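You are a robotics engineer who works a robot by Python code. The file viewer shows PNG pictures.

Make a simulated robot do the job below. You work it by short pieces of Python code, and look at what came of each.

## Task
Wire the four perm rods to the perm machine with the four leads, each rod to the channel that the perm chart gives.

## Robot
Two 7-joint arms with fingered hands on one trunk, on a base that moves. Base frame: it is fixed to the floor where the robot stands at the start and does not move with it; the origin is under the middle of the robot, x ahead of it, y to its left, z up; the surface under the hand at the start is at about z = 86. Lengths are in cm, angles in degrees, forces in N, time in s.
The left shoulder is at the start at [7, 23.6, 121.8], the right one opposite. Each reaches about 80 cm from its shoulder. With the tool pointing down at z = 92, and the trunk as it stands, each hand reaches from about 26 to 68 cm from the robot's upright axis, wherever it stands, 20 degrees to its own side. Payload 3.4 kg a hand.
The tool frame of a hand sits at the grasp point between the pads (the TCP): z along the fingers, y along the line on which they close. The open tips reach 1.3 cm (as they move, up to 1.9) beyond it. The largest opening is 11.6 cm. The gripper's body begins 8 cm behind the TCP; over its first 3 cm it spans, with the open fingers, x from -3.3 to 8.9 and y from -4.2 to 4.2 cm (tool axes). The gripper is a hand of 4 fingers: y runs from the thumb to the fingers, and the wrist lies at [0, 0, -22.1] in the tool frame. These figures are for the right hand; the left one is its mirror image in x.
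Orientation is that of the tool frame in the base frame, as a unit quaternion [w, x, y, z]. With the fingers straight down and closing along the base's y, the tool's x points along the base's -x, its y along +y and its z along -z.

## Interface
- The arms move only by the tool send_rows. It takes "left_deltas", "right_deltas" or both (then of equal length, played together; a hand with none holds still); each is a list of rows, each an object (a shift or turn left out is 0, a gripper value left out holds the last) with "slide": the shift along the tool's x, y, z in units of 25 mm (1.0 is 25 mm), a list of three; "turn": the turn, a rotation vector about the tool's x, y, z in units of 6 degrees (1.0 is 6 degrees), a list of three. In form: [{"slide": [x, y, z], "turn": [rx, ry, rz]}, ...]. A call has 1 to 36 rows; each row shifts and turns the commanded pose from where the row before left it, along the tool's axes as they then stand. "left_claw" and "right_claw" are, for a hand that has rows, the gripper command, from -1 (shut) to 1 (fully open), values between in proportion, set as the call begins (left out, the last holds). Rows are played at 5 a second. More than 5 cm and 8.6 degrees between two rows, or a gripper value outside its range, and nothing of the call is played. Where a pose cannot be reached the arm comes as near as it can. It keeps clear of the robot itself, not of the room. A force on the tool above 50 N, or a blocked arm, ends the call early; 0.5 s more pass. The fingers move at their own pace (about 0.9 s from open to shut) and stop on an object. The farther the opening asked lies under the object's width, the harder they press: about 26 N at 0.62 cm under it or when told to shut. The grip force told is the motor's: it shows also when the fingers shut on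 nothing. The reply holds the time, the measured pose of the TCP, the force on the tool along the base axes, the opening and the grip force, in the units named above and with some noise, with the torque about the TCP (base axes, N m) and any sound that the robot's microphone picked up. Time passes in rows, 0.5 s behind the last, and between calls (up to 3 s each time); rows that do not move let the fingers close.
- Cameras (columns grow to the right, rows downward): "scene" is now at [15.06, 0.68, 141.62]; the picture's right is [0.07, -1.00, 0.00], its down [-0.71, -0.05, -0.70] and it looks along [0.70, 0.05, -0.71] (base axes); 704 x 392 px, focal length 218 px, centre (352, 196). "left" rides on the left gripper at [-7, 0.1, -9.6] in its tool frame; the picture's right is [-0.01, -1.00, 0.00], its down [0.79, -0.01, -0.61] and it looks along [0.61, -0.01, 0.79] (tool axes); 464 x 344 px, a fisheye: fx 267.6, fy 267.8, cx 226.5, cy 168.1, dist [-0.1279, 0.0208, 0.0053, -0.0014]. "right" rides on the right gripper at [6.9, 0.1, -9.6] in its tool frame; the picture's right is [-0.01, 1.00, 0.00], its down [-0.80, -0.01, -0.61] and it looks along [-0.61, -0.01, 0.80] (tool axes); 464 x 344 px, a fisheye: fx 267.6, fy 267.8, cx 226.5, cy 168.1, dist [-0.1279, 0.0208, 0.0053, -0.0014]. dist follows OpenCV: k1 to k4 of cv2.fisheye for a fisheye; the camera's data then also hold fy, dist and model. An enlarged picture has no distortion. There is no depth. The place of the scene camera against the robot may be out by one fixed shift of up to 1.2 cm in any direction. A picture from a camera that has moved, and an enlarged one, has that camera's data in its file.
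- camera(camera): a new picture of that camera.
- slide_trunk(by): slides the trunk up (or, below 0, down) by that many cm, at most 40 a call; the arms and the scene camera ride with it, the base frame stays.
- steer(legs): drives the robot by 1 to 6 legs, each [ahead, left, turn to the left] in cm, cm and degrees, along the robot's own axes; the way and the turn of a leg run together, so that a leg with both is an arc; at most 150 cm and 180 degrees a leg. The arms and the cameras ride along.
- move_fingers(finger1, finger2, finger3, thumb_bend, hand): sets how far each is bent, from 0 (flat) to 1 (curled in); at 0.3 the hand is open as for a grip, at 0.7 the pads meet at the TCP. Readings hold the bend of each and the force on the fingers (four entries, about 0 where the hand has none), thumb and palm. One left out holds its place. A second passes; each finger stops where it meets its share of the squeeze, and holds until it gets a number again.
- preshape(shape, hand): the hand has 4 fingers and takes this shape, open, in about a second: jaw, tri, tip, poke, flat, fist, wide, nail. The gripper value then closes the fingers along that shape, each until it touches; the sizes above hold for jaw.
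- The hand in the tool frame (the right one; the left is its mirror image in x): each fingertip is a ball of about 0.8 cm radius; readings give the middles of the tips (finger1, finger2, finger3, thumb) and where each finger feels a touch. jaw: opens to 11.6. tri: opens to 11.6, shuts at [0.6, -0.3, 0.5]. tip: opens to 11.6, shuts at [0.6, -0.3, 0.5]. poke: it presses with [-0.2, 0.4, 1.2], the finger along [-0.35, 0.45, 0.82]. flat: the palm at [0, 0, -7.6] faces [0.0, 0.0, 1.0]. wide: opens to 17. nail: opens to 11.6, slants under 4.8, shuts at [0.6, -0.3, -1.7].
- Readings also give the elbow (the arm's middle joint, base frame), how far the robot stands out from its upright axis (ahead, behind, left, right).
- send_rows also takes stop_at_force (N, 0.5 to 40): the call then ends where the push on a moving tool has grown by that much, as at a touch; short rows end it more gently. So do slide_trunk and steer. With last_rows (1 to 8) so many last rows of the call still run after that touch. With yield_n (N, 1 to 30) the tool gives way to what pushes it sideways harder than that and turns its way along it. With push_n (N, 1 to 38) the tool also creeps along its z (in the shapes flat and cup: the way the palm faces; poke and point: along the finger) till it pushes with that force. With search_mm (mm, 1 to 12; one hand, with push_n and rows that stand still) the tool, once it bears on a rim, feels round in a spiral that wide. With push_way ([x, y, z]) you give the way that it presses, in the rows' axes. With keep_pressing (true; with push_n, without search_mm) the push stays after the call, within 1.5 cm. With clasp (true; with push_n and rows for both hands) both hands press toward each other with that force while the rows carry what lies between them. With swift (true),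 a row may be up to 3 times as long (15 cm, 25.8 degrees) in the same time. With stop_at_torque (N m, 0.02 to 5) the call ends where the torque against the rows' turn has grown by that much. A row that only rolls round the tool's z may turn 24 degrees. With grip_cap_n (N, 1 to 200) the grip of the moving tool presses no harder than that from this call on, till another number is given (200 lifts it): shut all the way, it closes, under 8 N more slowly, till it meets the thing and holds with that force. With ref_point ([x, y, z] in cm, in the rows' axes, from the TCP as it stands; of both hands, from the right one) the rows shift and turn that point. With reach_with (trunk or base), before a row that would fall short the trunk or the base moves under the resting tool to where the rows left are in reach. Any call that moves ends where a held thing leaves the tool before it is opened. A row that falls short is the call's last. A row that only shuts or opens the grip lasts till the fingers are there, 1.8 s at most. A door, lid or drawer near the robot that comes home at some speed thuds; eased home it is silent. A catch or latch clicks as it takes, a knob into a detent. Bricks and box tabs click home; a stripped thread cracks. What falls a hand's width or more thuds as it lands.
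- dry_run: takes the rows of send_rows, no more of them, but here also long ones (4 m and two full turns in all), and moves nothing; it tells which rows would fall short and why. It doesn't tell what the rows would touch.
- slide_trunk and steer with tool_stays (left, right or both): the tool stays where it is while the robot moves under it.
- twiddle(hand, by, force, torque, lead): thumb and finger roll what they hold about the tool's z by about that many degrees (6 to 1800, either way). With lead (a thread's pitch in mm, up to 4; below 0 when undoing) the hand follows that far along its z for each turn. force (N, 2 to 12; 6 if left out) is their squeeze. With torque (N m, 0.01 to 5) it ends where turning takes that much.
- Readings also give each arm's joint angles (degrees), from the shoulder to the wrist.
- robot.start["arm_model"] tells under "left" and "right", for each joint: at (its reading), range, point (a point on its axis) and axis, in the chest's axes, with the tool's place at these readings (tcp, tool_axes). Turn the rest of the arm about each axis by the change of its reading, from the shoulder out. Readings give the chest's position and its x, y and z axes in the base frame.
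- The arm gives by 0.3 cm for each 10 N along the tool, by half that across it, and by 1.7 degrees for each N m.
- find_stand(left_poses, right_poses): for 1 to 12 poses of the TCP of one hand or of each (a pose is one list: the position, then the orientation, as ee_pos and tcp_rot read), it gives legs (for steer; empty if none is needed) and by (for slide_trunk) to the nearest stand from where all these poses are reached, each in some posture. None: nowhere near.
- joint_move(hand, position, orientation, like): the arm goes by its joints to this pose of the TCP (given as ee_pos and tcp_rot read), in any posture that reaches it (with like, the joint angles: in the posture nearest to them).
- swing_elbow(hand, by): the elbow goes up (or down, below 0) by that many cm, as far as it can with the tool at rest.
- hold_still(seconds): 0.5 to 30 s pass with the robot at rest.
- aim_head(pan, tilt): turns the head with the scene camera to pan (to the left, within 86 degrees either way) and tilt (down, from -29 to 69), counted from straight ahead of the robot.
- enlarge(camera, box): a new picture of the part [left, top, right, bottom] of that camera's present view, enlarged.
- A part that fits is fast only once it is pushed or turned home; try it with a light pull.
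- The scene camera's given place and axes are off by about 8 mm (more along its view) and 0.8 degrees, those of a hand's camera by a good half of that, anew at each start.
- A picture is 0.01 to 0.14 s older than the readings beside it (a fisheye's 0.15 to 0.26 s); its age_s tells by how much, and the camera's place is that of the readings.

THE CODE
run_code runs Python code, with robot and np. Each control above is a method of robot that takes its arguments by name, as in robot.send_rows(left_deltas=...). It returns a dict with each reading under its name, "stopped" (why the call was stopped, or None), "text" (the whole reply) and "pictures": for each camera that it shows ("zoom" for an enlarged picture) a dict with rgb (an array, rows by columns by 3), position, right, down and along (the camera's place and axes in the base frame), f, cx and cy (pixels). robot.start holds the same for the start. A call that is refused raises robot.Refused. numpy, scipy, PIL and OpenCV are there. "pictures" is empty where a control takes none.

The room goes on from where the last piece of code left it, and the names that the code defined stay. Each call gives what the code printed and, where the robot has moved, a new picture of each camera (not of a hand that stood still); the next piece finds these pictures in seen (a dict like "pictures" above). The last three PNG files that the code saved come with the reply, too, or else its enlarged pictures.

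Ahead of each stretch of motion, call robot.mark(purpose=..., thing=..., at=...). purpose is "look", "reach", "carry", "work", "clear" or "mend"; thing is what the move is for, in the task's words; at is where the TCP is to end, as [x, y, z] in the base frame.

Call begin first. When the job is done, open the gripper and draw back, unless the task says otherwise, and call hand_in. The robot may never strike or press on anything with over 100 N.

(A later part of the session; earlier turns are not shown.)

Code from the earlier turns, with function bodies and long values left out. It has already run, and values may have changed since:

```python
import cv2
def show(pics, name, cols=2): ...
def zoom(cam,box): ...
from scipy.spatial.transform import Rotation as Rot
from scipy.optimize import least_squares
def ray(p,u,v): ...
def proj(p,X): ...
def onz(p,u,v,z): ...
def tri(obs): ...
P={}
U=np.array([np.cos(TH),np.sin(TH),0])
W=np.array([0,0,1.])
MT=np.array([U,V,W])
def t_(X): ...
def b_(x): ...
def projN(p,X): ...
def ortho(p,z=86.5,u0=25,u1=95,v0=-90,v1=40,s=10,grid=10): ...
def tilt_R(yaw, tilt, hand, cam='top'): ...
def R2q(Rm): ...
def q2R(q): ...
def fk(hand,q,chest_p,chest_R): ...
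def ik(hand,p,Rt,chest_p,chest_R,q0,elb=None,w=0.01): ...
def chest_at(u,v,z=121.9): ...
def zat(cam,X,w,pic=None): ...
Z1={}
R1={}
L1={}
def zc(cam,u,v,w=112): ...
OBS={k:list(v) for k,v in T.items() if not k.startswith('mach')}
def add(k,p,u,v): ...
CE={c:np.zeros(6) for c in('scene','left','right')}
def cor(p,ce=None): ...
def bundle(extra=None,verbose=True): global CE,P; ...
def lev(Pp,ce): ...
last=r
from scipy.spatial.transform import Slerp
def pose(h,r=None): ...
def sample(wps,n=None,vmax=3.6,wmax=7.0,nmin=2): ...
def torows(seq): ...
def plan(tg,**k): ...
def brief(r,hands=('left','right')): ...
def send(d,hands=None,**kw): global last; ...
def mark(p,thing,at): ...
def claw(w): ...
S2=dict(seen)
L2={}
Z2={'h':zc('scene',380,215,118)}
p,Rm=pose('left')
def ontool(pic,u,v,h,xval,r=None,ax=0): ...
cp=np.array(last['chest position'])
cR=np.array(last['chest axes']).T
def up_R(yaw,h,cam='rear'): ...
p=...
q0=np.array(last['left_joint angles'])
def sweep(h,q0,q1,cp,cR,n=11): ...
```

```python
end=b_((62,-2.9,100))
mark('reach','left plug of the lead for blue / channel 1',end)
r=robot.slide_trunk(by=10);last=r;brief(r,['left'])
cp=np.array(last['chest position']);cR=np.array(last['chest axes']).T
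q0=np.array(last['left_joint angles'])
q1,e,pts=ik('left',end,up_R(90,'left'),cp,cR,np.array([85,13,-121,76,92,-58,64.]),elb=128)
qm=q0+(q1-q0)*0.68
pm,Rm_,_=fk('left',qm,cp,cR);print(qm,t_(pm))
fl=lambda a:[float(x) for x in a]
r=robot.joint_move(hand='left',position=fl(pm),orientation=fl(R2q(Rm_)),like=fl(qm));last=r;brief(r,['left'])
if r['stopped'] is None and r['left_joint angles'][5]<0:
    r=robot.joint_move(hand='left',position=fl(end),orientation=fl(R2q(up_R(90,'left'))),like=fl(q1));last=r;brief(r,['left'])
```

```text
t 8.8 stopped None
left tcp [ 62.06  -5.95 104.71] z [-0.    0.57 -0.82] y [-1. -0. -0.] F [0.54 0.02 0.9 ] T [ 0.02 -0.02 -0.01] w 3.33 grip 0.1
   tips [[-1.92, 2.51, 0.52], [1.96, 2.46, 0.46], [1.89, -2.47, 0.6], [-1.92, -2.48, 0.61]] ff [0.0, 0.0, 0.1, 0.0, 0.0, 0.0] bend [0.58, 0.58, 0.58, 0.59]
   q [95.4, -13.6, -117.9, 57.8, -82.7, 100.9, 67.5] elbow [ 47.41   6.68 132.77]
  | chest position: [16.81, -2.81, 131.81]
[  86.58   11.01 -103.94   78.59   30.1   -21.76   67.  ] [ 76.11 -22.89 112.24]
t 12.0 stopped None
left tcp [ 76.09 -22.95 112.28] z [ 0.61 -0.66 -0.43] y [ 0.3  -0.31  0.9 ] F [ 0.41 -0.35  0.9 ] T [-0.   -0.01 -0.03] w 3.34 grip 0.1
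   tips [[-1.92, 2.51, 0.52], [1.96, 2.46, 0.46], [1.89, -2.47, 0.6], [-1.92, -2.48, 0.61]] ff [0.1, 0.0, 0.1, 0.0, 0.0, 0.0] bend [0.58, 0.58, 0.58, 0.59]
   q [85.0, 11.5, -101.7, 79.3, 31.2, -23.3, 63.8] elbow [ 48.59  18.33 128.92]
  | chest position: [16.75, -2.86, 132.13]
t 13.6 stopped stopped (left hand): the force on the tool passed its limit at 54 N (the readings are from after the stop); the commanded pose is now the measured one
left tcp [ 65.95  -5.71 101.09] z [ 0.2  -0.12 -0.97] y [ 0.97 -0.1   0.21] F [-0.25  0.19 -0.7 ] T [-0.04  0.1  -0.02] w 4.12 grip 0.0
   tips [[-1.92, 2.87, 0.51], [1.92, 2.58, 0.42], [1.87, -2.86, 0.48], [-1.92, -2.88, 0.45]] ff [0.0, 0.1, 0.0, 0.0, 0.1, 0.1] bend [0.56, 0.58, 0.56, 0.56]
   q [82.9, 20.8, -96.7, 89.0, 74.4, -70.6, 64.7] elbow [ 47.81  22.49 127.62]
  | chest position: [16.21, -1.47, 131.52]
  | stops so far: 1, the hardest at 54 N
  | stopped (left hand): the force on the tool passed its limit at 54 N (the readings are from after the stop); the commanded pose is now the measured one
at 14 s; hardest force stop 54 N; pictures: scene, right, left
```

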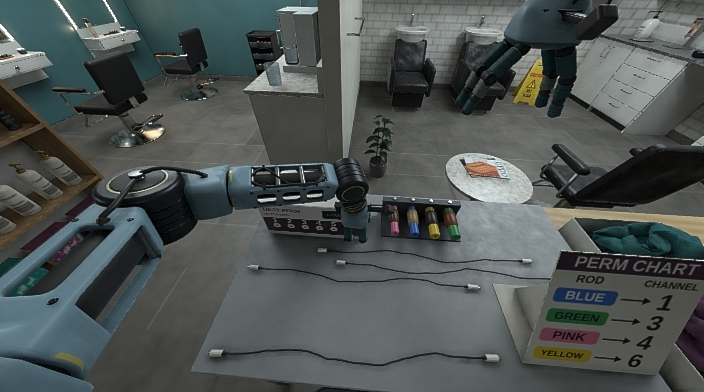

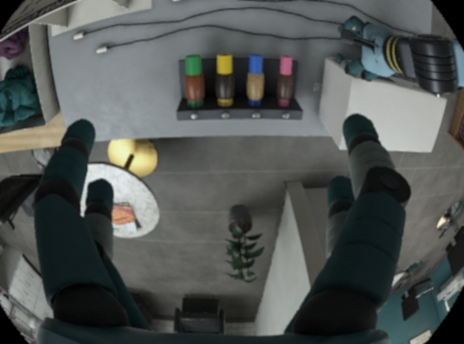

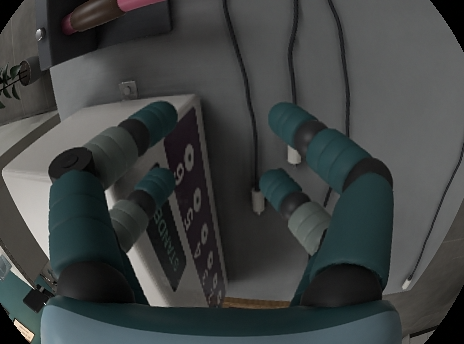

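```python
print(last['text'])
c=robot.camera(camera='scene');print(c['text']);print({k:v for k,v in c['pictures']['scene'].items() if k!='rgb'})
def overlay(pic,pts,col=(255,0,0),rad=4):
    im=pic['rgb'].copy();q=cor(pic)
    for X in pts:
        u,v=proj(q,X)
        if abs(u)<5000 and abs(v)<5000: cv2.circle(im,(int(round(u*16)),int(round(v*16))),rad*16,col,1,cv2.LINE_AA,4)
    return im
def look(cam,X,w):
    p=robot.camera(camera=cam)['pictures'][cam];p['cam']=cam
    u,v=proj(cor(p),X);return zc(cam,u,v,w)
za=look('scene',b_((68,8,92)),130);zb=look('scene',b_((72,-27,92)),118);zl=look('left',P['s5'],150);zr=look('right',b_((76,0,98)),120)
show([overlay(z,P.values()) for z in (za,zb,zl,zr)],'z.png')
```

```text
clock: 13.6
left_ee_pos: [64.16, 16.3, 101.09]
left_tcp_rot: [0.105, 0.621, 0.775, 0.052]
left_wrist_force: [-0.3, 0.1, -0.7]
left_wrist_torque: [-0.07, 0.08, -0.02]
left_width: 4.12
left_grip_force: 0.0
left_shape: tip
left_bend: [0.56, 0.58, 0.56, 0.56]
left_finger forces: [0.0, 0.1, 0.0, 0.0, 0.1, 0.1]
left_fingertips: [[-1.92, 2.87, 0.51], [1.92, 2.58, 0.42], [1.87, -2.86, 0.48], [-1.92, -2.88, 0.45]]
left_joint angles: [82.9, 20.8, -96.7, 89.0, 74.4, -70.6, 64.7]
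left_elbow: [37.76, 36.96, 127.62]
right_ee_pos: [72.41, -4.87, 136.55]
right_tcp_rot: [0.001, -0.169, 0.986, -0.006]
right_wrist_force: [0.9, 0.1, -0.3]
right_wrist_torque: [-0.05, 0.01, -0.02]
right_width: 11.59
right_grip_force: 0.1
right_shape: jaw
right_bend: [0.3, 0.3, 0.3, 0.3]
right_finger forces: [0.0, 0.1, 0.0, 0.0, 0.0, 0.1]
right_fingertips: [[1.98, 6.6, 0.52], [-1.9, 6.66, 0.47], [-1.89, -6.64, 0.48], [1.93, -6.6, 0.48]]
right_joint angles: [121.4, 30.6, -90.6, 61.9, -72.4, 115.9, 125.1]
right_elbow: [54.47, -26.47, 144.83]
trunk travel left (down, up): [-82.4, 11.6]
robot x, y, heading: [16.42, -3.03, 19.2]
stands out: [57.3, 26.3, 38.2, 40.1]
chest position: [16.21, -1.47, 131.52]
chest axes: [[0.9441, 0.3296, -0.002], [-0.3296, 0.9441, -0.0102], [-0.0015, 0.0102, 0.9999]]
head pan, tilt: [3.9, 45.2]
stops so far: 1, the hardest at 54 N
stopped (left hand): the force on the tool passed its limit at 54 N (the readings are from after the stop); the commanded pose is now the measured one
taken
{'position': array([ 29.74,   4.2 , 151.34]), 'right': array([ 0.39, -0.92,  0.01]), 'down': array([-0.65, -0.29, -0.7 ]), 'along': array([ 0.65,  0.27, -0.71]), 'f': 217.8, 'cx': 352.0, 'cy': 196.0, 'age_s': 0.028}
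at 14 s; pictures: z.png
```

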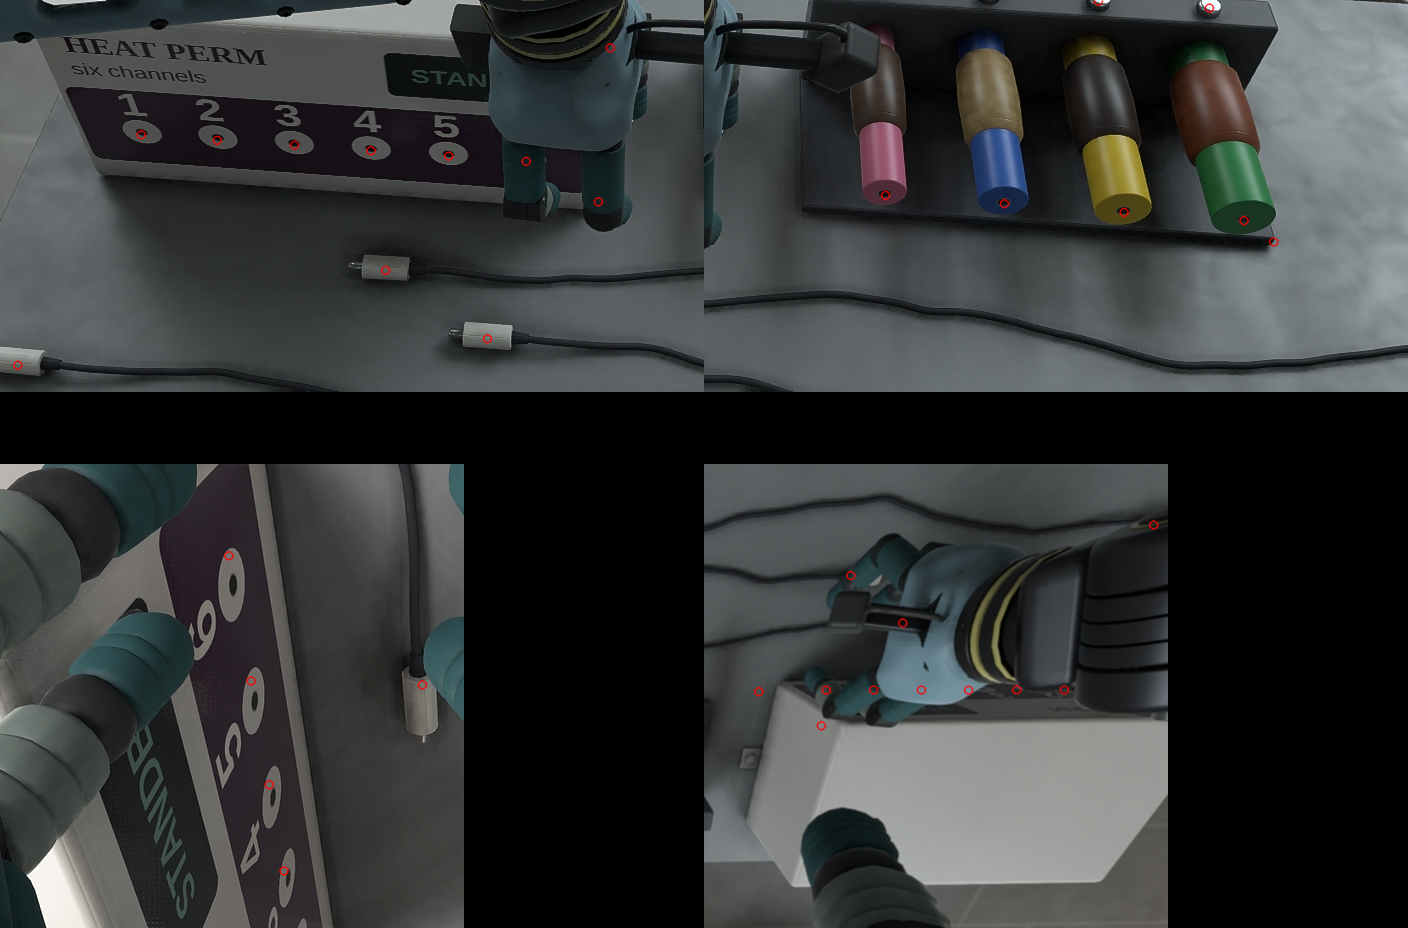

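```python
def spheres(h,w):
    S=[];sx=1 if h=='right' else -1
    for x in(-1.9,1.9):
        for s in(-1,1):
            S+=[(x,s*(w/2+.8),.5,.8,'tip'),(x,s*(w*.4+2.5),-1.5,.9,'mid'),(x,s*(5.2+w*.11),-3.3,1.05,'knuckle'),(x,s*4.0,-7,1.3,'root'),(x*.75,s*2.4,-10,1.9,'body')]
    S+=[(0,0,-15,4.3,'neck'),(0,0,-22,5,'wrist'),(7*sx,0,-9.8,2.1,'camera'),(-3.2*sx,0,-14,2.0,'box')]
    return np.array([s[:3] for s in S]),np.array([s[3] for s in S]),[s[4] for s in S]
def boxd(X,lo,hi): return np.linalg.norm(np.maximum(0,np.maximum(np.array(lo)-X,X-np.array(hi))),axis=-1)
def obst(X):
    d={'machine':boxd(X,(71.3,-6.9,86),(90,26.5,102.7)),'rods':boxd(X,(71.3,-38.8,90.3),(84,-16.2,93.8)),'rack':boxd(X,(82.5,-41,86),(86,-13.5,96))}
    a=np.array([14.9,0,26.3]);Lc=np.linalg.norm(a);a=a/Lc;n=np.array([a[2],0,-a[0]]);Y=X-np.array([40.5,0,86.5])
    d['chart']=np.minimum(boxd(np.stack([Y@a,Y[:,1],Y@n],1),(0,-78,0),(Lc,-46.7,.4)),boxd(X,(41,-78,86),(59.5,-52,100)))
    return d
def clear(h,rows,w):
    p,Rm=pose(h);C,rad,nm=spheres(h,w);best={}
    for i,rw in enumerate(rows):
        p=p+Rm@np.array(rw.get('slide',[0,0,0]))*2.5;Rm=Rm@Rot.from_rotvec(np.radians(6*np.array(rw.get('turn',[0,0,0])))).as_matrix()
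        X=(p+C@Rm.T)@MT.T;d=obst(X);d['table']=X[:,2]-TZ
        for k,v in d.items():
            v=v-rad;j=v.argmin()
            if k not in best or v[j]<best[k][0]: best[k]=(round(float(v[j]),1),nm[j],i)
    print(h,len(rows),'rows; clearance',{k:v for k,v in best.items() if v[0]<10});return best
TZ=86.45
def chk(d,w=3.4):
    for k,rows in d.items(): clear(k[:-7],rows,w)
    t=robot.dry_run(**d)['text'];print(t.split('\n')[0] if t.startswith('every') else t)
RLp=up_R(90,'left')
p0,R0=pose('left')
Rh=Slerp([0,1],Rot.from_matrix([R0,RLp]))(0.6).as_matrix()
d=plan({'left':[(b_((62.8,-4.6,100.8)),Rh),(b_((62.05,-2.9,93)),RLp)]},vmax=1.6,wmax=3.5)
chk(d,4.1)
```

```text
left 11 rows; clearance {'machine': (0.9, 'mid', 0), 'table': (5.2, 'tip', 10)}
every row is in reach
at 14 s; pictures: scene
```

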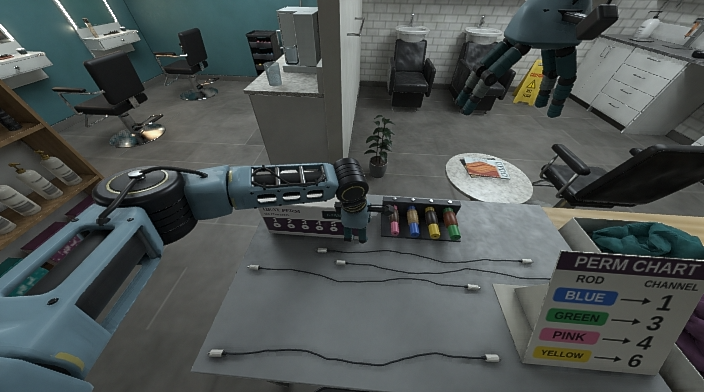

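```python
mark('mend','left plug of the lead for blue / channel 1',b_((62.05,-2.9,93)))
d['left_deltas']+= [{}]*3
r=send(d,left_claw=claw(3.2))
```

```text
t 17.3 stopped None
left tcp [62.18 -4.64 92.95] z [ 0.    0.01 -1.  ] y [1.   0.01 0.  ] F [-0.34  0.23 -0.7 ] T [ 0.02 -0.02  0.01] w 3.08 grip 0.1
   tips [[-1.89, 2.38, 0.5], [1.86, 2.36, 0.57], [2.0, -2.3, 0.48], [-1.95, -2.36, 0.48]] ff [0.0, 0.0, 0.0, 0.0, 0.0, 0.0] bend [0.59, 0.59, 0.59, 0.59]
   q [75.4, 17.1, -100.3, 80.3, 77.8, -73.7, 66.9] elbow [ 47.76  20.63 124.4 ]
  | left_mean force: [-0.05, 0.11, -0.17]
  | right_mean force: [0.23, 0.08, 0.1]
  | left joints allow a turn about the tool's z of: [230.0, -110.0]
  | chest position: [16.87, -2.86, 131.73]
  | stops so far: 1, the hardest at 54 N
at 17 s; pictures: scene, right, left
```

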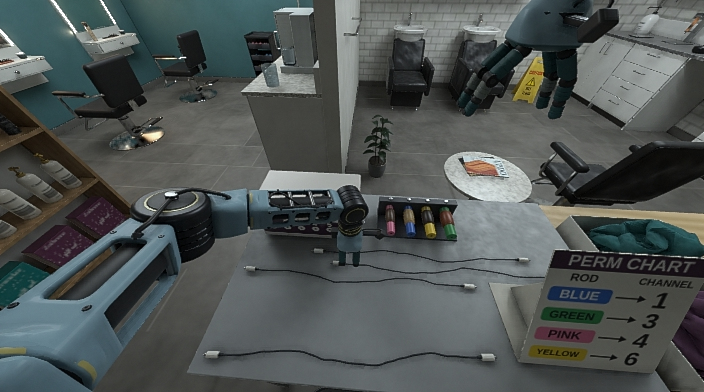

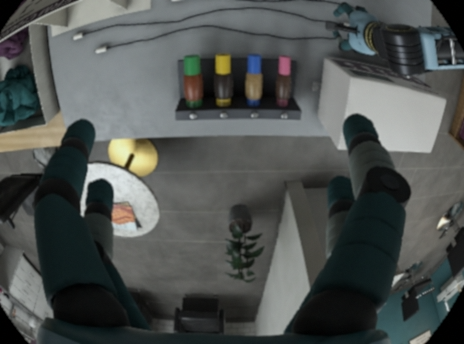

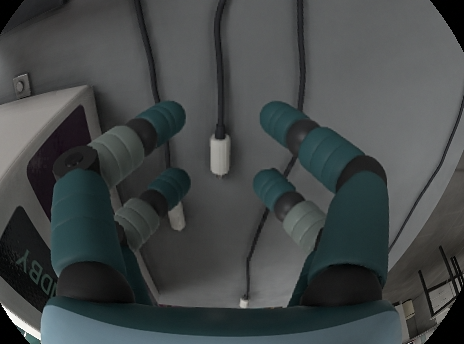

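```python
L3={}
L3['p']=zc('left',220,160,110);L3['m']=zc('left',110,200,160)
show([overlay(L3['p'],P.values()),overlay(L3['m'],P.values())],'z.png')
show([overlay(L2['m'],P.values()),overlay(L2['k2'],P.values()),overlay(L2['f'],P.values()),overlay(Z2['h'],P.values())],'z2.png')
def tips_b(h,r=None):
    r=r or last;p,Rm=pose(h,r);return np.array([p+Rm@np.array(t) for t in r[h+'_fingertips']])
Z3={'h':look('scene',P['B_l']+W*3,90)}
show([overlay(Z3['h'],list(P.values())+list(tips_b('left')))],'z3.png',cols=1)
```

```text
at 17 s; pictures: z.png, z2.png, z3.png
```

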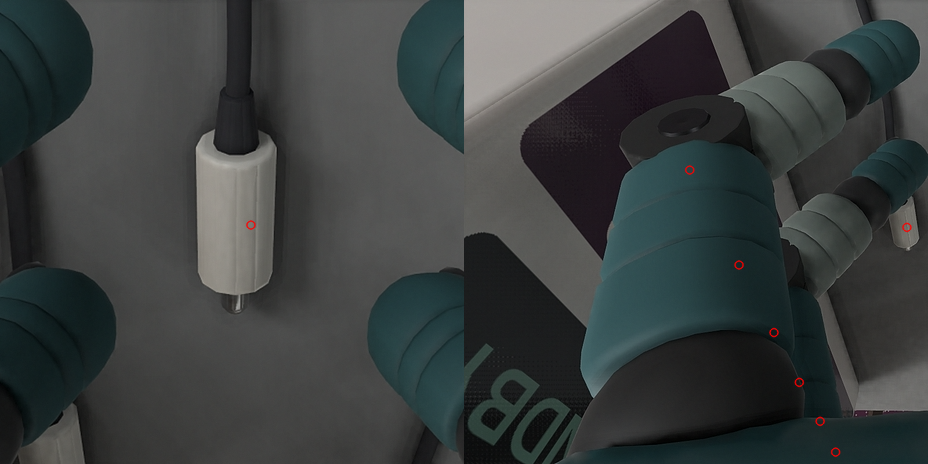

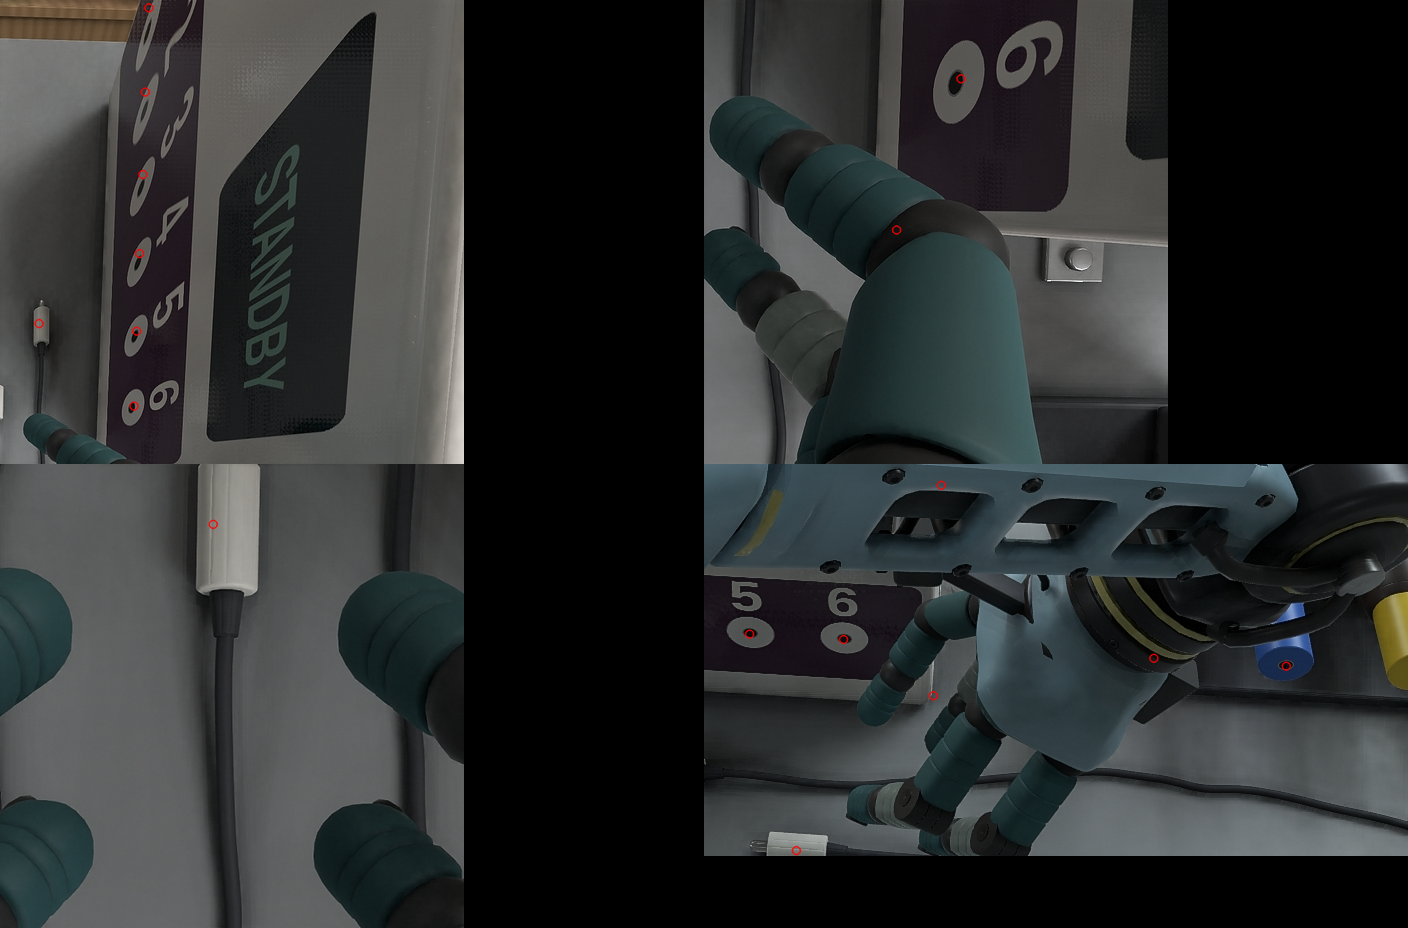

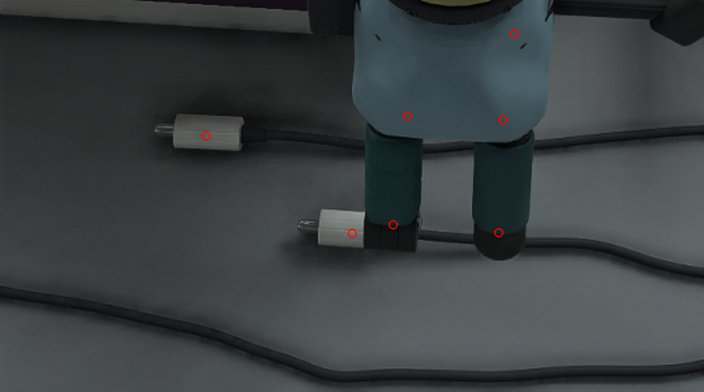

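```python
for k,uv in dict(s6=(132,407),s5=(135,335),s4=(138,262),s3=(141,185),s2=(145,107),A_l=(41,326)).items(): add(k,L2['m'],*uv)
add('s6',L2['k2'],956-704,82);add('s5',Z2['h'],46,169);add('s6',Z2['h'],139.5,174);add('blue',Z2['h'],582,202)
add('B_l',L3['p'],236,213);add('A_l',Z3['h'],208,132);add('A_l',L3['m'],905-464,222)
add('B_l',S2['left'],229.5,87.5);add('A_l',S2['left'],275,21)
KN=[]  # known points: (pic,u,v,X,sigma)
tb=tips_b('left')
KN+=[(L3['p'],245.5,60,(tb[0]+tb[3])/2,.04),(L3['p'],241.5,331,(tb[1]+tb[2])/2,.04)]
for D in (Z1,R1,L1):
    for p in D.values(): p['sig']=2.0
def bundle(extra=None,verbose=True):
    global CE,P
    ks=[k for k in OBS if len(OBS[k])>1];cams=['scene','left','right']
    x0=np.concatenate([np.concatenate([CE[c] for c in cams])]+[tri([(cor(p),u,v) for p,u,v in OBS[k]])[0] for k in ks])
    sg={'scene':np.array([.6,.6,.9,.6,.6,.6]),'left':np.array([.3,.3,.4,.35,.35,.35]),'right':np.array([.3,.3,.4,.35,.35,.35])}
    def f(x):
        ce={c:x[6*i:6*i+6] for i,c in enumerate(cams)};res=[ce[c]/sg[c] for c in cams];cache={}
        Pp={k:x[18+3*j:21+3*j] for j,k in enumerate(ks)}
        for k in ks:
            for p,u,v in OBS[k]:
                if id(p) not in cache: cache[id(p)]=cor(p,ce)
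                o,d=ray(cache[id(p)],u,v);D=Pp[k]-o
                res.append(np.cross(D,d)/((0.05+0.001*np.linalg.norm(D))*p.get('sig',1)))
        for p,u,v,X,s_ in KN:
            o,d=ray(cor(p,ce),u,v);res.append(np.cross(X-o,d)/s_)
        if extra: res.append(extra(Pp,ce))
        return np.concatenate(res)
    o=least_squares(f,x0,loss='soft_l1')
    CE={c:o.x[6*i:6*i+6] for i,c in enumerate(cams)}
    sd=np.sqrt(np.diag(np.linalg.inv(o.jac.T@o.jac)))
    for j,k in enumerate(ks):
        P[k]=o.x[18+3*j:21+3*j]
        if verbose and not k.startswith(('bolt','chart','rack')): print(k,t_(P[k]),'sd',sd[18+3*j:21+3*j],'res',np.array([np.linalg.norm(np.cross(P[k]-ray(cor(p),u,v)[0],ray(cor(p),u,v)[1])) for p,u,v in OBS[k]]))
    print(CE,sd[:18])
    print('known',np.array([np.linalg.norm(np.cross(X-ray(cor(p),u,v)[0],ray(cor(p),u,v)[1])) for p,u,v,X,_ in KN]))
bundle(lev)
```

```text
A_l [66.26  6.2  86.79] sd [0.05 0.1  0.15] res [0.02 0.02 0.06 0.27 0.1  0.03 0.11 0.02 0.02]
B_l [62.35 -0.48 86.78] sd [0.05 0.09 0.15] res [0.05 0.02 0.18 0.08 0.09 0.06]
C_l [58.49 26.21 86.78] sd [0.11 0.16 0.15] res [0.01 0.12 0.05 0.1 ]
D_l [36.55 26.76 86.79] sd [0.11 0.14 0.15] res [0.04 0.04 0.07 0.38]
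C_r [ 57.83 -40.26  86.78] sd [0.17 0.15 0.15] res [0.06 0.04 0.07]
D_r [ 40.83 -39.65  86.78] sd [0.15 0.14 0.15] res [0.15 0.06 0.13 0.15 0.53]
s6 [71.57 -1.95 91.63] sd [0.08 0.09 0.17] res [0.03 0.12 0.08 0.17 0.02 0.03 0.08]
s5 [71.57  2.82 91.63] sd [0.08 0.12 0.17] res [0.02 0.1  0.06 0.24 0.03 0.06]
s4 [71.58  7.59 91.63] sd [0.08 0.14 0.17] res [0.06 0.06 0.05 0.25 0.02]
s2 [71.6  17.2  91.63] sd [0.09 0.17 0.16] res [0.04 0.05 0.05 0.23 0.05]
s1 [71.58 22.02 91.63] sd [0.12 0.18 0.17] res [0.02 0.02 0.12 0.2 ]
green [ 71.64 -37.06  91.56] sd [0.2  0.15 0.21] res [0.05 0.04 0.06 0.16]
yellow [ 71.63 -30.57  91.56] sd [0.18 0.14 0.21] res [0.07 0.05 0.01 0.12]
blue [ 71.64 -24.06  91.56] sd [0.16 0.13 0.21] res [0.08 0.05 0.02 0.09 0.03]
s3 [71.57 12.39 91.63] sd [0.08 0.18 0.17] res [0.07 0.04 0.23 0.  ]
pink [ 71.61 -17.49  91.56] sd [0.18 0.14 0.21] res [0.03 0.06 0.03]
A_r [ 67.75 -60.34  86.78] sd [0.28 0.27 0.15] res [0.06 0.09 0.1 ]
{'scene': array([-0.28,  0.11,  0.03, -0.25, -0.05, -0.44]), 'left': array([ 0.16,  0.11, -0.22, -0.04,  0.28, -0.24]), 'right': array([ 0.02, -0.03,  0.39, -0.  ,  0.48,  0.11])} [0.27 0.23 0.17 0.19 0.22 0.14 0.05 0.05 0.16 0.17 0.16 0.15 0.17 0.2  0.22 0.2  0.19 0.15]
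known [0.03 0.  ]
at 17 s; pictures: none, as the robot has not moved
```

```python
TZ=86.0;PZ=86.78
def obst(X):
    d={'machine':boxd(X,(71.55,-6.9,86),(90,26.8,102.4)),'rods':boxd(X,(71.6,-38.8,89.9),(84,-16.2,93.3)),'rack':boxd(X,(82.5,-41,86),(86,-13.5,96))}
    a=np.array([14.9,0,26.3]);Lc=np.linalg.norm(a);a=a/Lc;n=np.array([a[2],0,-a[0]]);Y=X-np.array([40.6,0,86.2])
    d['chart']=np.minimum(boxd(np.stack([Y@a,Y[:,1],Y@n],1),(0,-78,0),(Lc,-46.7,.4)),boxd(X,(41,-78,86),(59.7,-52,100)))
    return d
a=t_(onz(cor(L3['p']),238,92,PZ));b=t_(onz(cor(L3['p']),233,312,PZ));c=t_(onz(cor(L3['p']),236,213,PZ));print(a,b,c,np.degrees(np.arctan2(b[1]-a[1],b[0]-a[0])))
yaw=np.degrees(np.arctan2(b[1]-a[1],b[0]-a[0]))
def grasp_pose(c,yaw,h,cam='rear',back=0.5,z=87.35):
    y=np.radians(yaw);ax=np.array([np.cos(y),np.sin(y),0]);t=np.array(c,float)-ax*(back+1.92);t[2]=z
    return b_(t),up_R(yaw,h,cam)
g,Rg=grasp_pose(c,yaw,'left');print(t_(g))
mark('reach','left plug of the lead for blue / channel 1',g)
d=plan({'left':[(g+W*3,Rg),(g+W*0.7,Rg)]},vmax=1.4);chk(d,3.1)
r=send(d)
r=send({'left_deltas':[{'slide':[0,0,0.08]}]*6+[{'slide':[0,0,-0.03]}]},stop_at_force=2.5,last_rows=1)
```

```text
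[62.35 -3.05 86.78] [62.41  1.76 86.78] [62.37 -0.59 86.78] 89.27017538179328
[62.34 -3.01 87.35]
left 6 rows; clearance {'machine': (2.6, 'knuckle', 5), 'table': (0.7, 'tip', 5)}
every row is in reach
t 18.8 stopped None
left tcp [62.17 -2.89 88.1 ] z [-0.  0. -1.] y [ 1.   -0.01 -0.  ] F [-0.48 -0.15  0.3 ] T [-0.02  0.02  0.05] w 3.08 grip 0.0
   tips [[-1.89, 2.38, 0.5], [1.86, 2.36, 0.57], [2.0, -2.3, 0.48], [-1.95, -2.36, 0.48]] ff [0.0, 0.1, 0.1, 0.0, 0.1, 0.1] bend [0.59, 0.59, 0.59, 0.59]
   q [70.2, 17.1, -101.8, 75.2, 75.2, -68.8, 62.4] elbow [ 46.76  20.78 121.99]
  | left joints allow a turn about the tool's z of: [230.0, -110.0]
  | chest position: [16.86, -2.85, 131.73]
  | stops so far: 1, the hardest at 54 N
t 20.7 stopped None
left tcp [62.34 -3.15 87.45] z [-0.  0. -1.] y [ 1.   -0.01 -0.  ] F [ 0.12 -0.57  0.1 ] T [-0.01  0.01 -0.01] w 3.09 grip 0.1
   tips [[-1.89, 2.38, 0.5], [1.86, 2.36, 0.57], [2.0, -2.3, 0.48], [-1.95, -2.36, 0.48]] ff [0.1, 0.1, 0.0, 0.1, 0.1, 0.0] bend [0.59, 0.59, 0.59, 0.59]
   q [69.5, 16.6, -101.8, 74.0, 74.7, -68.2, 62.0] elbow [ 46.56  20.65 121.88]
  | left joints allow a turn about the tool's z of: [230.0, -110.0]
  | a touch in row 6; it went on from row 7
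  | chest position: [16.84, -2.86, 131.73]
  | stops so far: 1, the hardest at 54 N
at 21 s; pictures: scene, left
```

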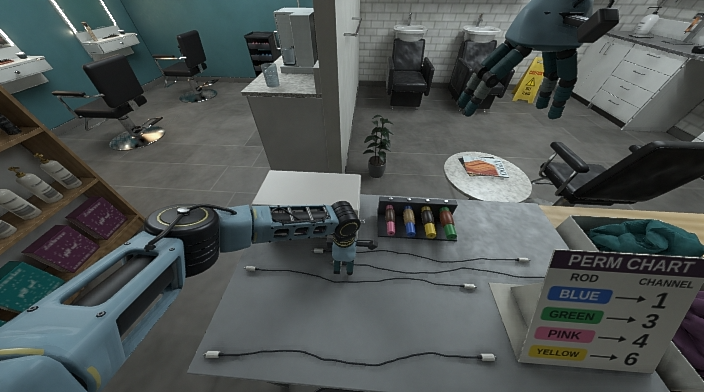

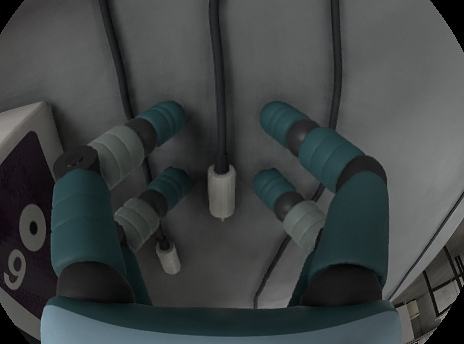

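```python
r=send({'left_deltas':[{}]*3},left_claw=claw(0.85))
G={}
G['a']=zc('left',222,165,130)
show([G['a']],'z.png',cols=1)
```

```text
t 22.4 stopped None
left tcp [62.31 -3.02 87.51] z [-0.  0. -1.] y [ 1.   -0.01 -0.  ] F [-0.34  0.54  1.6 ] T [ 0.03 -0.01  0.03] w 0.73 grip 0.0
   tips [[-1.94, 1.26, 0.55], [1.9, 1.29, 0.5], [1.92, -1.48, 0.49], [-1.86, -1.2, 0.48]] ff [0.0, 1.1, 1.6, 0.0, 0.0, 0.1] bend [0.67, 0.66, 0.66, 0.68]
   q [69.5, 16.6, -101.8, 74.0, 74.8, -68.3, 62.0] elbow [ 46.85  20.21 121.78]
  | left_mean force: [0.08, -0.03, 0.53]
  | left_touch: [-, [1.86, 0.71, 0.62], [1.9, -0.7, 0.7], -]
  | right_mean force: [0.05, -0.02, 0.03]
  | left joints allow a turn about the tool's z of: [230.0, -110.0]
  | chest position: [16.83, -2.87, 131.73]
  | stops so far: 1, the hardest at 54 N
at 22 s; pictures: scene, left, z.png
```

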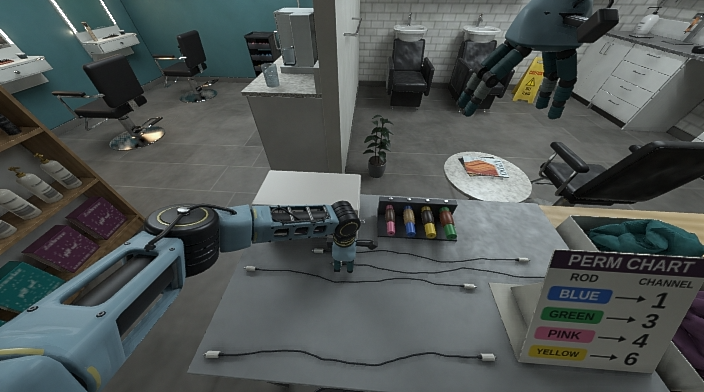

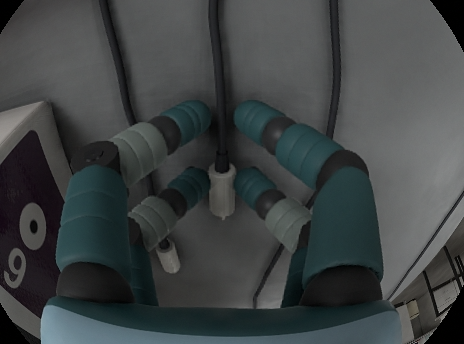

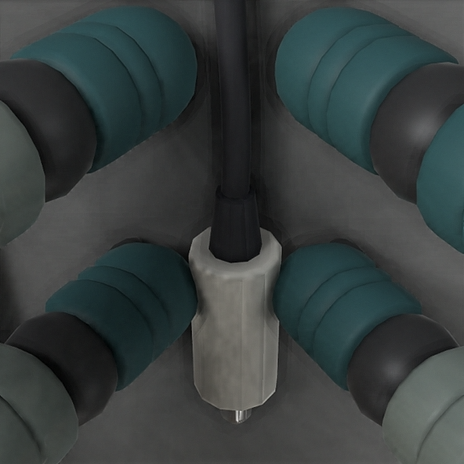

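```python
r=robot.move_fingers(finger2=0.85,finger3=0.85,hand='left');last=r;brief(r,['left'])
G['b']=zc('left',222,165,130)
show([G['a'],G['b']],'z.png',cols=2)
```

```text
t 23.5 stopped None
left tcp [62.31 -3.02 87.49] z [-0.  0. -1.] y [ 1.   -0.01 -0.  ] F [-0.54 -0.34  1.4 ] T [ 0.04 -0.01  0.02] w 0.91 grip 7.4
   tips [[-1.94, 1.26, 0.55], [1.95, 1.21, 0.54], [1.9, -1.22, 0.5], [-1.86, -1.2, 0.48]] ff [0.0, 7.5, 8.1, 0.0, 0.0, 0.1] bend [0.67, 0.67, 0.67, 0.68]
   q [69.5, 16.6, -101.8, 74.0, 74.8, -68.3, 62.0] elbow [ 46.85  20.21 121.78]
  | left_mean force: [-0.26, -0.03, 1.95]
  | left_touch: [-, [1.93, 0.79, 0.61], [1.83, -0.71, 0.68], -]
  | right_mean force: [0.35, 0.07, 0.1]
  | chest position: [16.83, -2.87, 131.73]
  | stops so far: 1, the hardest at 54 N
at 24 s; pictures: scene, z.png
```

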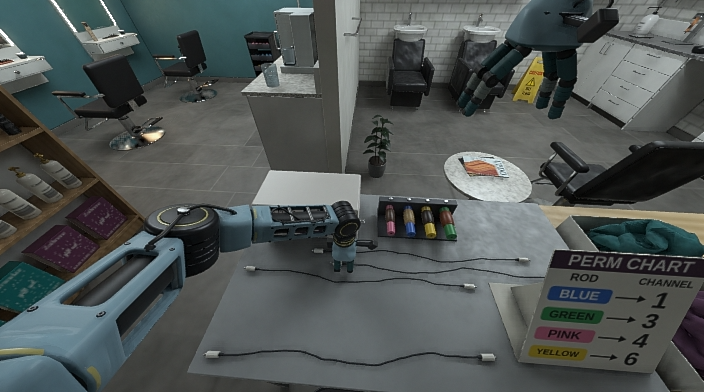

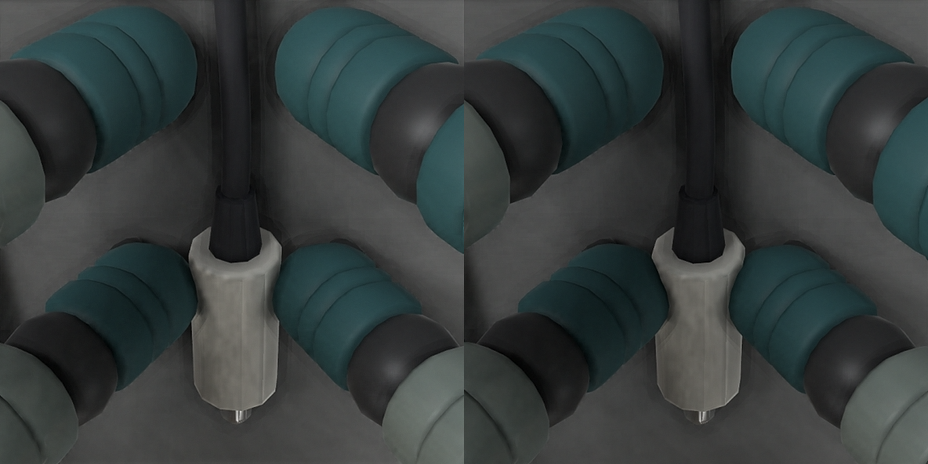

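```python
def plug_wire(pic,tip,ax,col=(255,0,0),im=None):
    # outline of the plug model, pin tip and axis in the base frame
    im=pic['rgb'].copy() if im is None else im;q=cor(pic);ax=ax/np.linalg.norm(ax)
    e1=np.cross(ax,W);e1/=np.linalg.norm(e1);e2=np.cross(ax,e1);t=np.linspace(0,2*np.pi,40)[:,None]
    for s,rr in((0.12,.25),(PIN,.8),(PIN+3,.8),(PIN+4,.3)):
        X=tip-ax*s+rr*(np.cos(t)*e1+np.sin(t)*e2)
        cv2.polylines(im,[np.round(projN(q,X)*16).astype(np.int32)],True,col,1,cv2.LINE_AA,4)
    return im
PIN=0.78
for nm,uv in dict(tip=(240,424),relief=(236,192),back=(235,243)).items(): print(nm,ontool(G['b'],*uv,'left',0.71,ax=2))
p,Rm=pose('left')
tipT=np.array([4.62,0.05,0.71])
show([plug_wire(G['b'],p+Rm@tipT,Rm[:,0])],'z.png',cols=1)
def tcp_for(tip_t,yaw,h,tipT,cam='rear'):
    Rm=up_R(yaw,h,cam);return b_(tip_t)-Rm@tipT,Rm
s1=t_(P['s1'])
wps=[(p+W*2.5,Rm),tcp_for((61,9,91.8),88,'left',tipT),tcp_for((62,20,91.8),60,'left',tipT),tcp_for((66,22.5,91.7),15,'left',tipT),tcp_for((69.3,s1[1],s1[2]),0,'left',tipT)]
d=plan({'left':wps},vmax=2.6,wmax=6.5);chk(d,1.0)
```

```text
tip [ 4.93 -0.1   0.71]
relief [ 0.09 -0.01  0.71]
back [0.99 0.   0.71]
left 23 rows; clearance {'machine': (2.8, 'knuckle', 0), 'table': (0.8, 'tip', 0)}
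every row is in reach
at 24 s; pictures: scene, z.png
```

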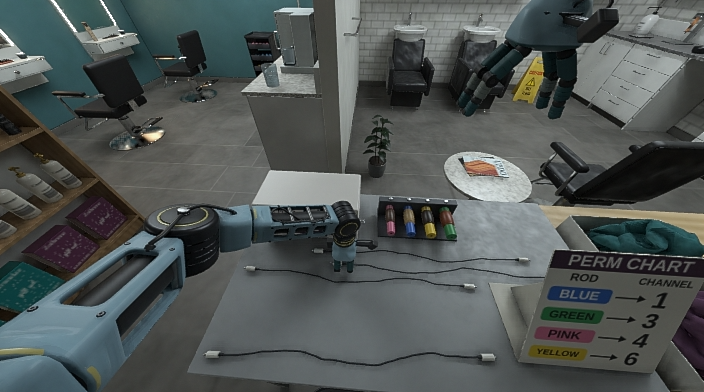

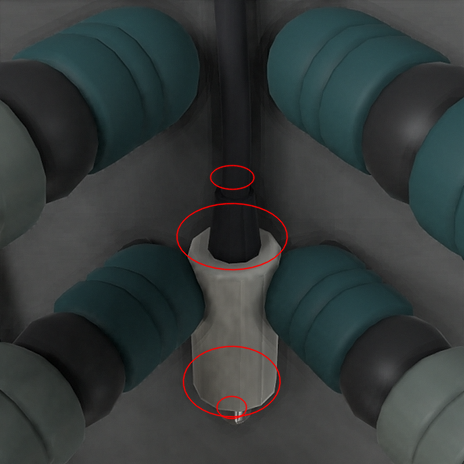

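```python
mark('carry','plug of the first lead to channel 1',wps[-1][0])
d['left_deltas']+=[{}]*2
r=send(d)
PIN=0.8;BL=2.8;BR=0.7
def plug_wire(pic,tip,ax,col=(255,0,0),im=None):
    im=pic['rgb'].copy() if im is None else im;q=cor(pic);ax=ax/np.linalg.norm(ax)
    e1=np.cross(ax,W);e1/=np.linalg.norm(e1);e2=np.cross(ax,e1);t=np.linspace(0,2*np.pi,40)[:,None]
    for s,rr in((0.15,.2),(PIN,BR),(PIN+BL,BR),(PIN+BL+1,.27)):
        X=tip-ax*s+rr*(np.cos(t)*e1+np.sin(t)*e2)
        cv2.polylines(im,[np.round(projN(q,X)*16).astype(np.int32)],True,col,1,cv2.LINE_AA,4)
    return im
tipT=np.array([4.72,-0.07,0.76])
G['c']=zc('left',222,205,130)
p,Rm=pose('left')
show([G['c'],plug_wire(G['c'],p+Rm@tipT,Rm[:,0],im=overlay(G['c'],[P['s1']]))],'z.png')
```

```text
t 28.6 stopped None
left tcp [64.67 22.23 92.36] z [-0.  0. -1.] y [-0. -1. -0.] F [-0.44  0.26 -0.5 ] T [0.   0.01 0.02] w 0.91 grip 6.9
   tips [[-1.94, 1.26, 0.55], [1.95, 1.21, 0.54], [1.9, -1.22, 0.5], [-1.86, -1.2, 0.48]] ff [0.1, 6.9, 6.7, 0.0, 0.1, 0.0] bend [0.67, 0.68, 0.67, 0.68]
   q [80.0, 52.5, -105.8, 85.1, 85.4, -66.0, -55.4] elbow [ 39.88  35.35 126.83]
  | left_mean force: [0.06, 0.42, 0.39]
  | left_touch: [-, [1.83, 0.54, 0.58], [1.92, -0.71, 0.71], -]
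  | right_mean force: [-0.06, 0.06, -0.37]
  | left joints allow a turn about the tool's z of: [110.0, -230.0]
  | chest position: [16.74, -2.69, 131.08]
  | stops so far: 1, the hardest at 54 N
at 29 s; pictures: scene, left, z.png
```

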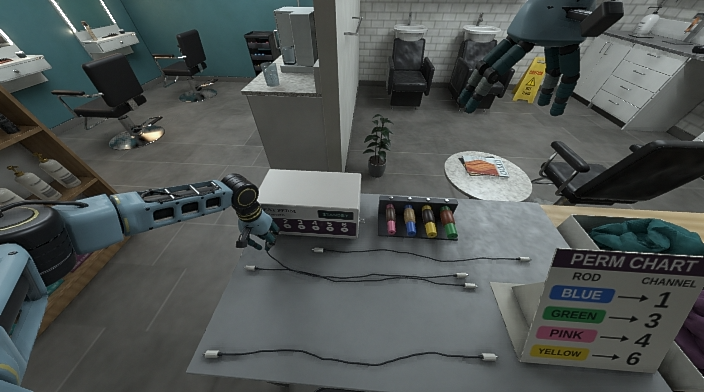

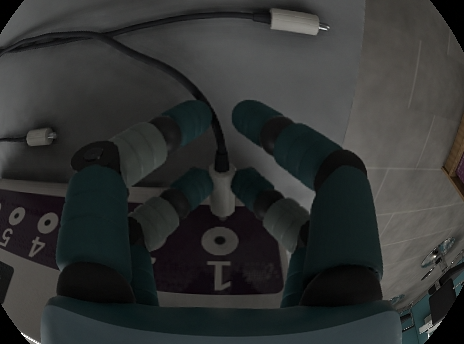

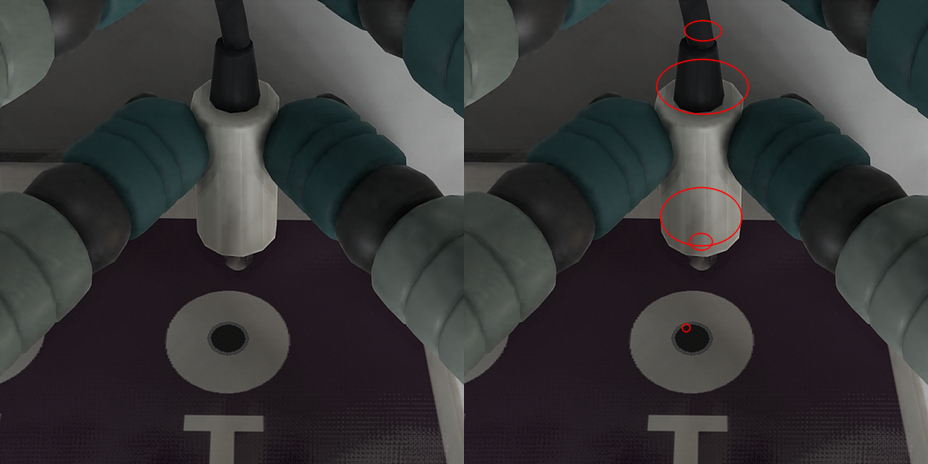

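```python
def plug_pts(tip,ax,pin=None,bl=None,br=None):
    pin=pin or PIN;bl=bl or BL;br=br or BR
    ax=ax/np.linalg.norm(ax);e1=np.cross(ax,W);e1/=np.linalg.norm(e1);e2=np.cross(ax,e1)
    t=np.linspace(0,2*np.pi,60)[:,None];ring=np.cos(t)*e1+np.sin(t)*e2
    return dict(front=tip-ax*pin+br*ring,back=tip-ax*(pin+bl)+br*ring,relief=tip-ax*(pin+bl+1)+.28*ring,pin=np.concatenate([tip-ax*(.22-.22*np.cos(a))+.22*np.sin(a)*ring for a in(0,.5,1,1.57)]))
def feats(pic,tip,ax,**k):
    q=cor(pic);Q={n:projN(q,X) for n,X in plug_pts(tip,ax,**k).items()}
    return dict(pin_v=Q['pin'][:,1].max(),pin_u=Q['pin'][:,0].mean(),front_v=Q['front'][:,1].max(),front_l=Q['front'][:,0].min(),front_r=Q['front'][:,0].max(),
       back_v=Q['back'][:,1].min(),back_l=Q['back'][:,0].min(),back_r=Q['back'][:,0].max(),rel_v=Q['relief'][:,1].min(),rel_u=Q['relief'][:,0].mean())
# dims from the plug lying on the table (L3['p'])
m=dict(pin_v=314,pin_u=233,front_v=294,front_l=198,front_r=273,back_l=196,back_r=277,rel_v=88,rel_u=237)
def f(x):
    ax=b_((np.cos(x[2]),np.sin(x[2]),0));F=feats(L3['p'],b_((x[0],x[1],TZ+x[5])),ax,pin=x[3],bl=x[4],br=x[5]);return np.array([F[k]-m[k] for k in m])
o=least_squares(f,[62.4,1.7,1.56,.8,2.8,.7]);print(o.x,o.fun)
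Zs=look('scene',P['s1']-U*2,60);Zr=look('right',P['s1']-U*3,50)
big=lambda p,k=2:cv2.resize(p['rgb'] if isinstance(p,dict) else p,None,fx=k,fy=k,interpolation=cv2.INTER_CUBIC)
G['d']=zc('left',222,195,90)
show([big(G['d'])],'z.png',cols=1);show([Zs,Zr],'z2.png')
```

```text
[62.39  1.81  1.56  1.02  2.72  0.71] [ 0.02  1.15 -0.03 -0.55 -0.89 -0.07  0.26  0.01  0.11]
at 29 s; pictures: z.png, z2.png
```

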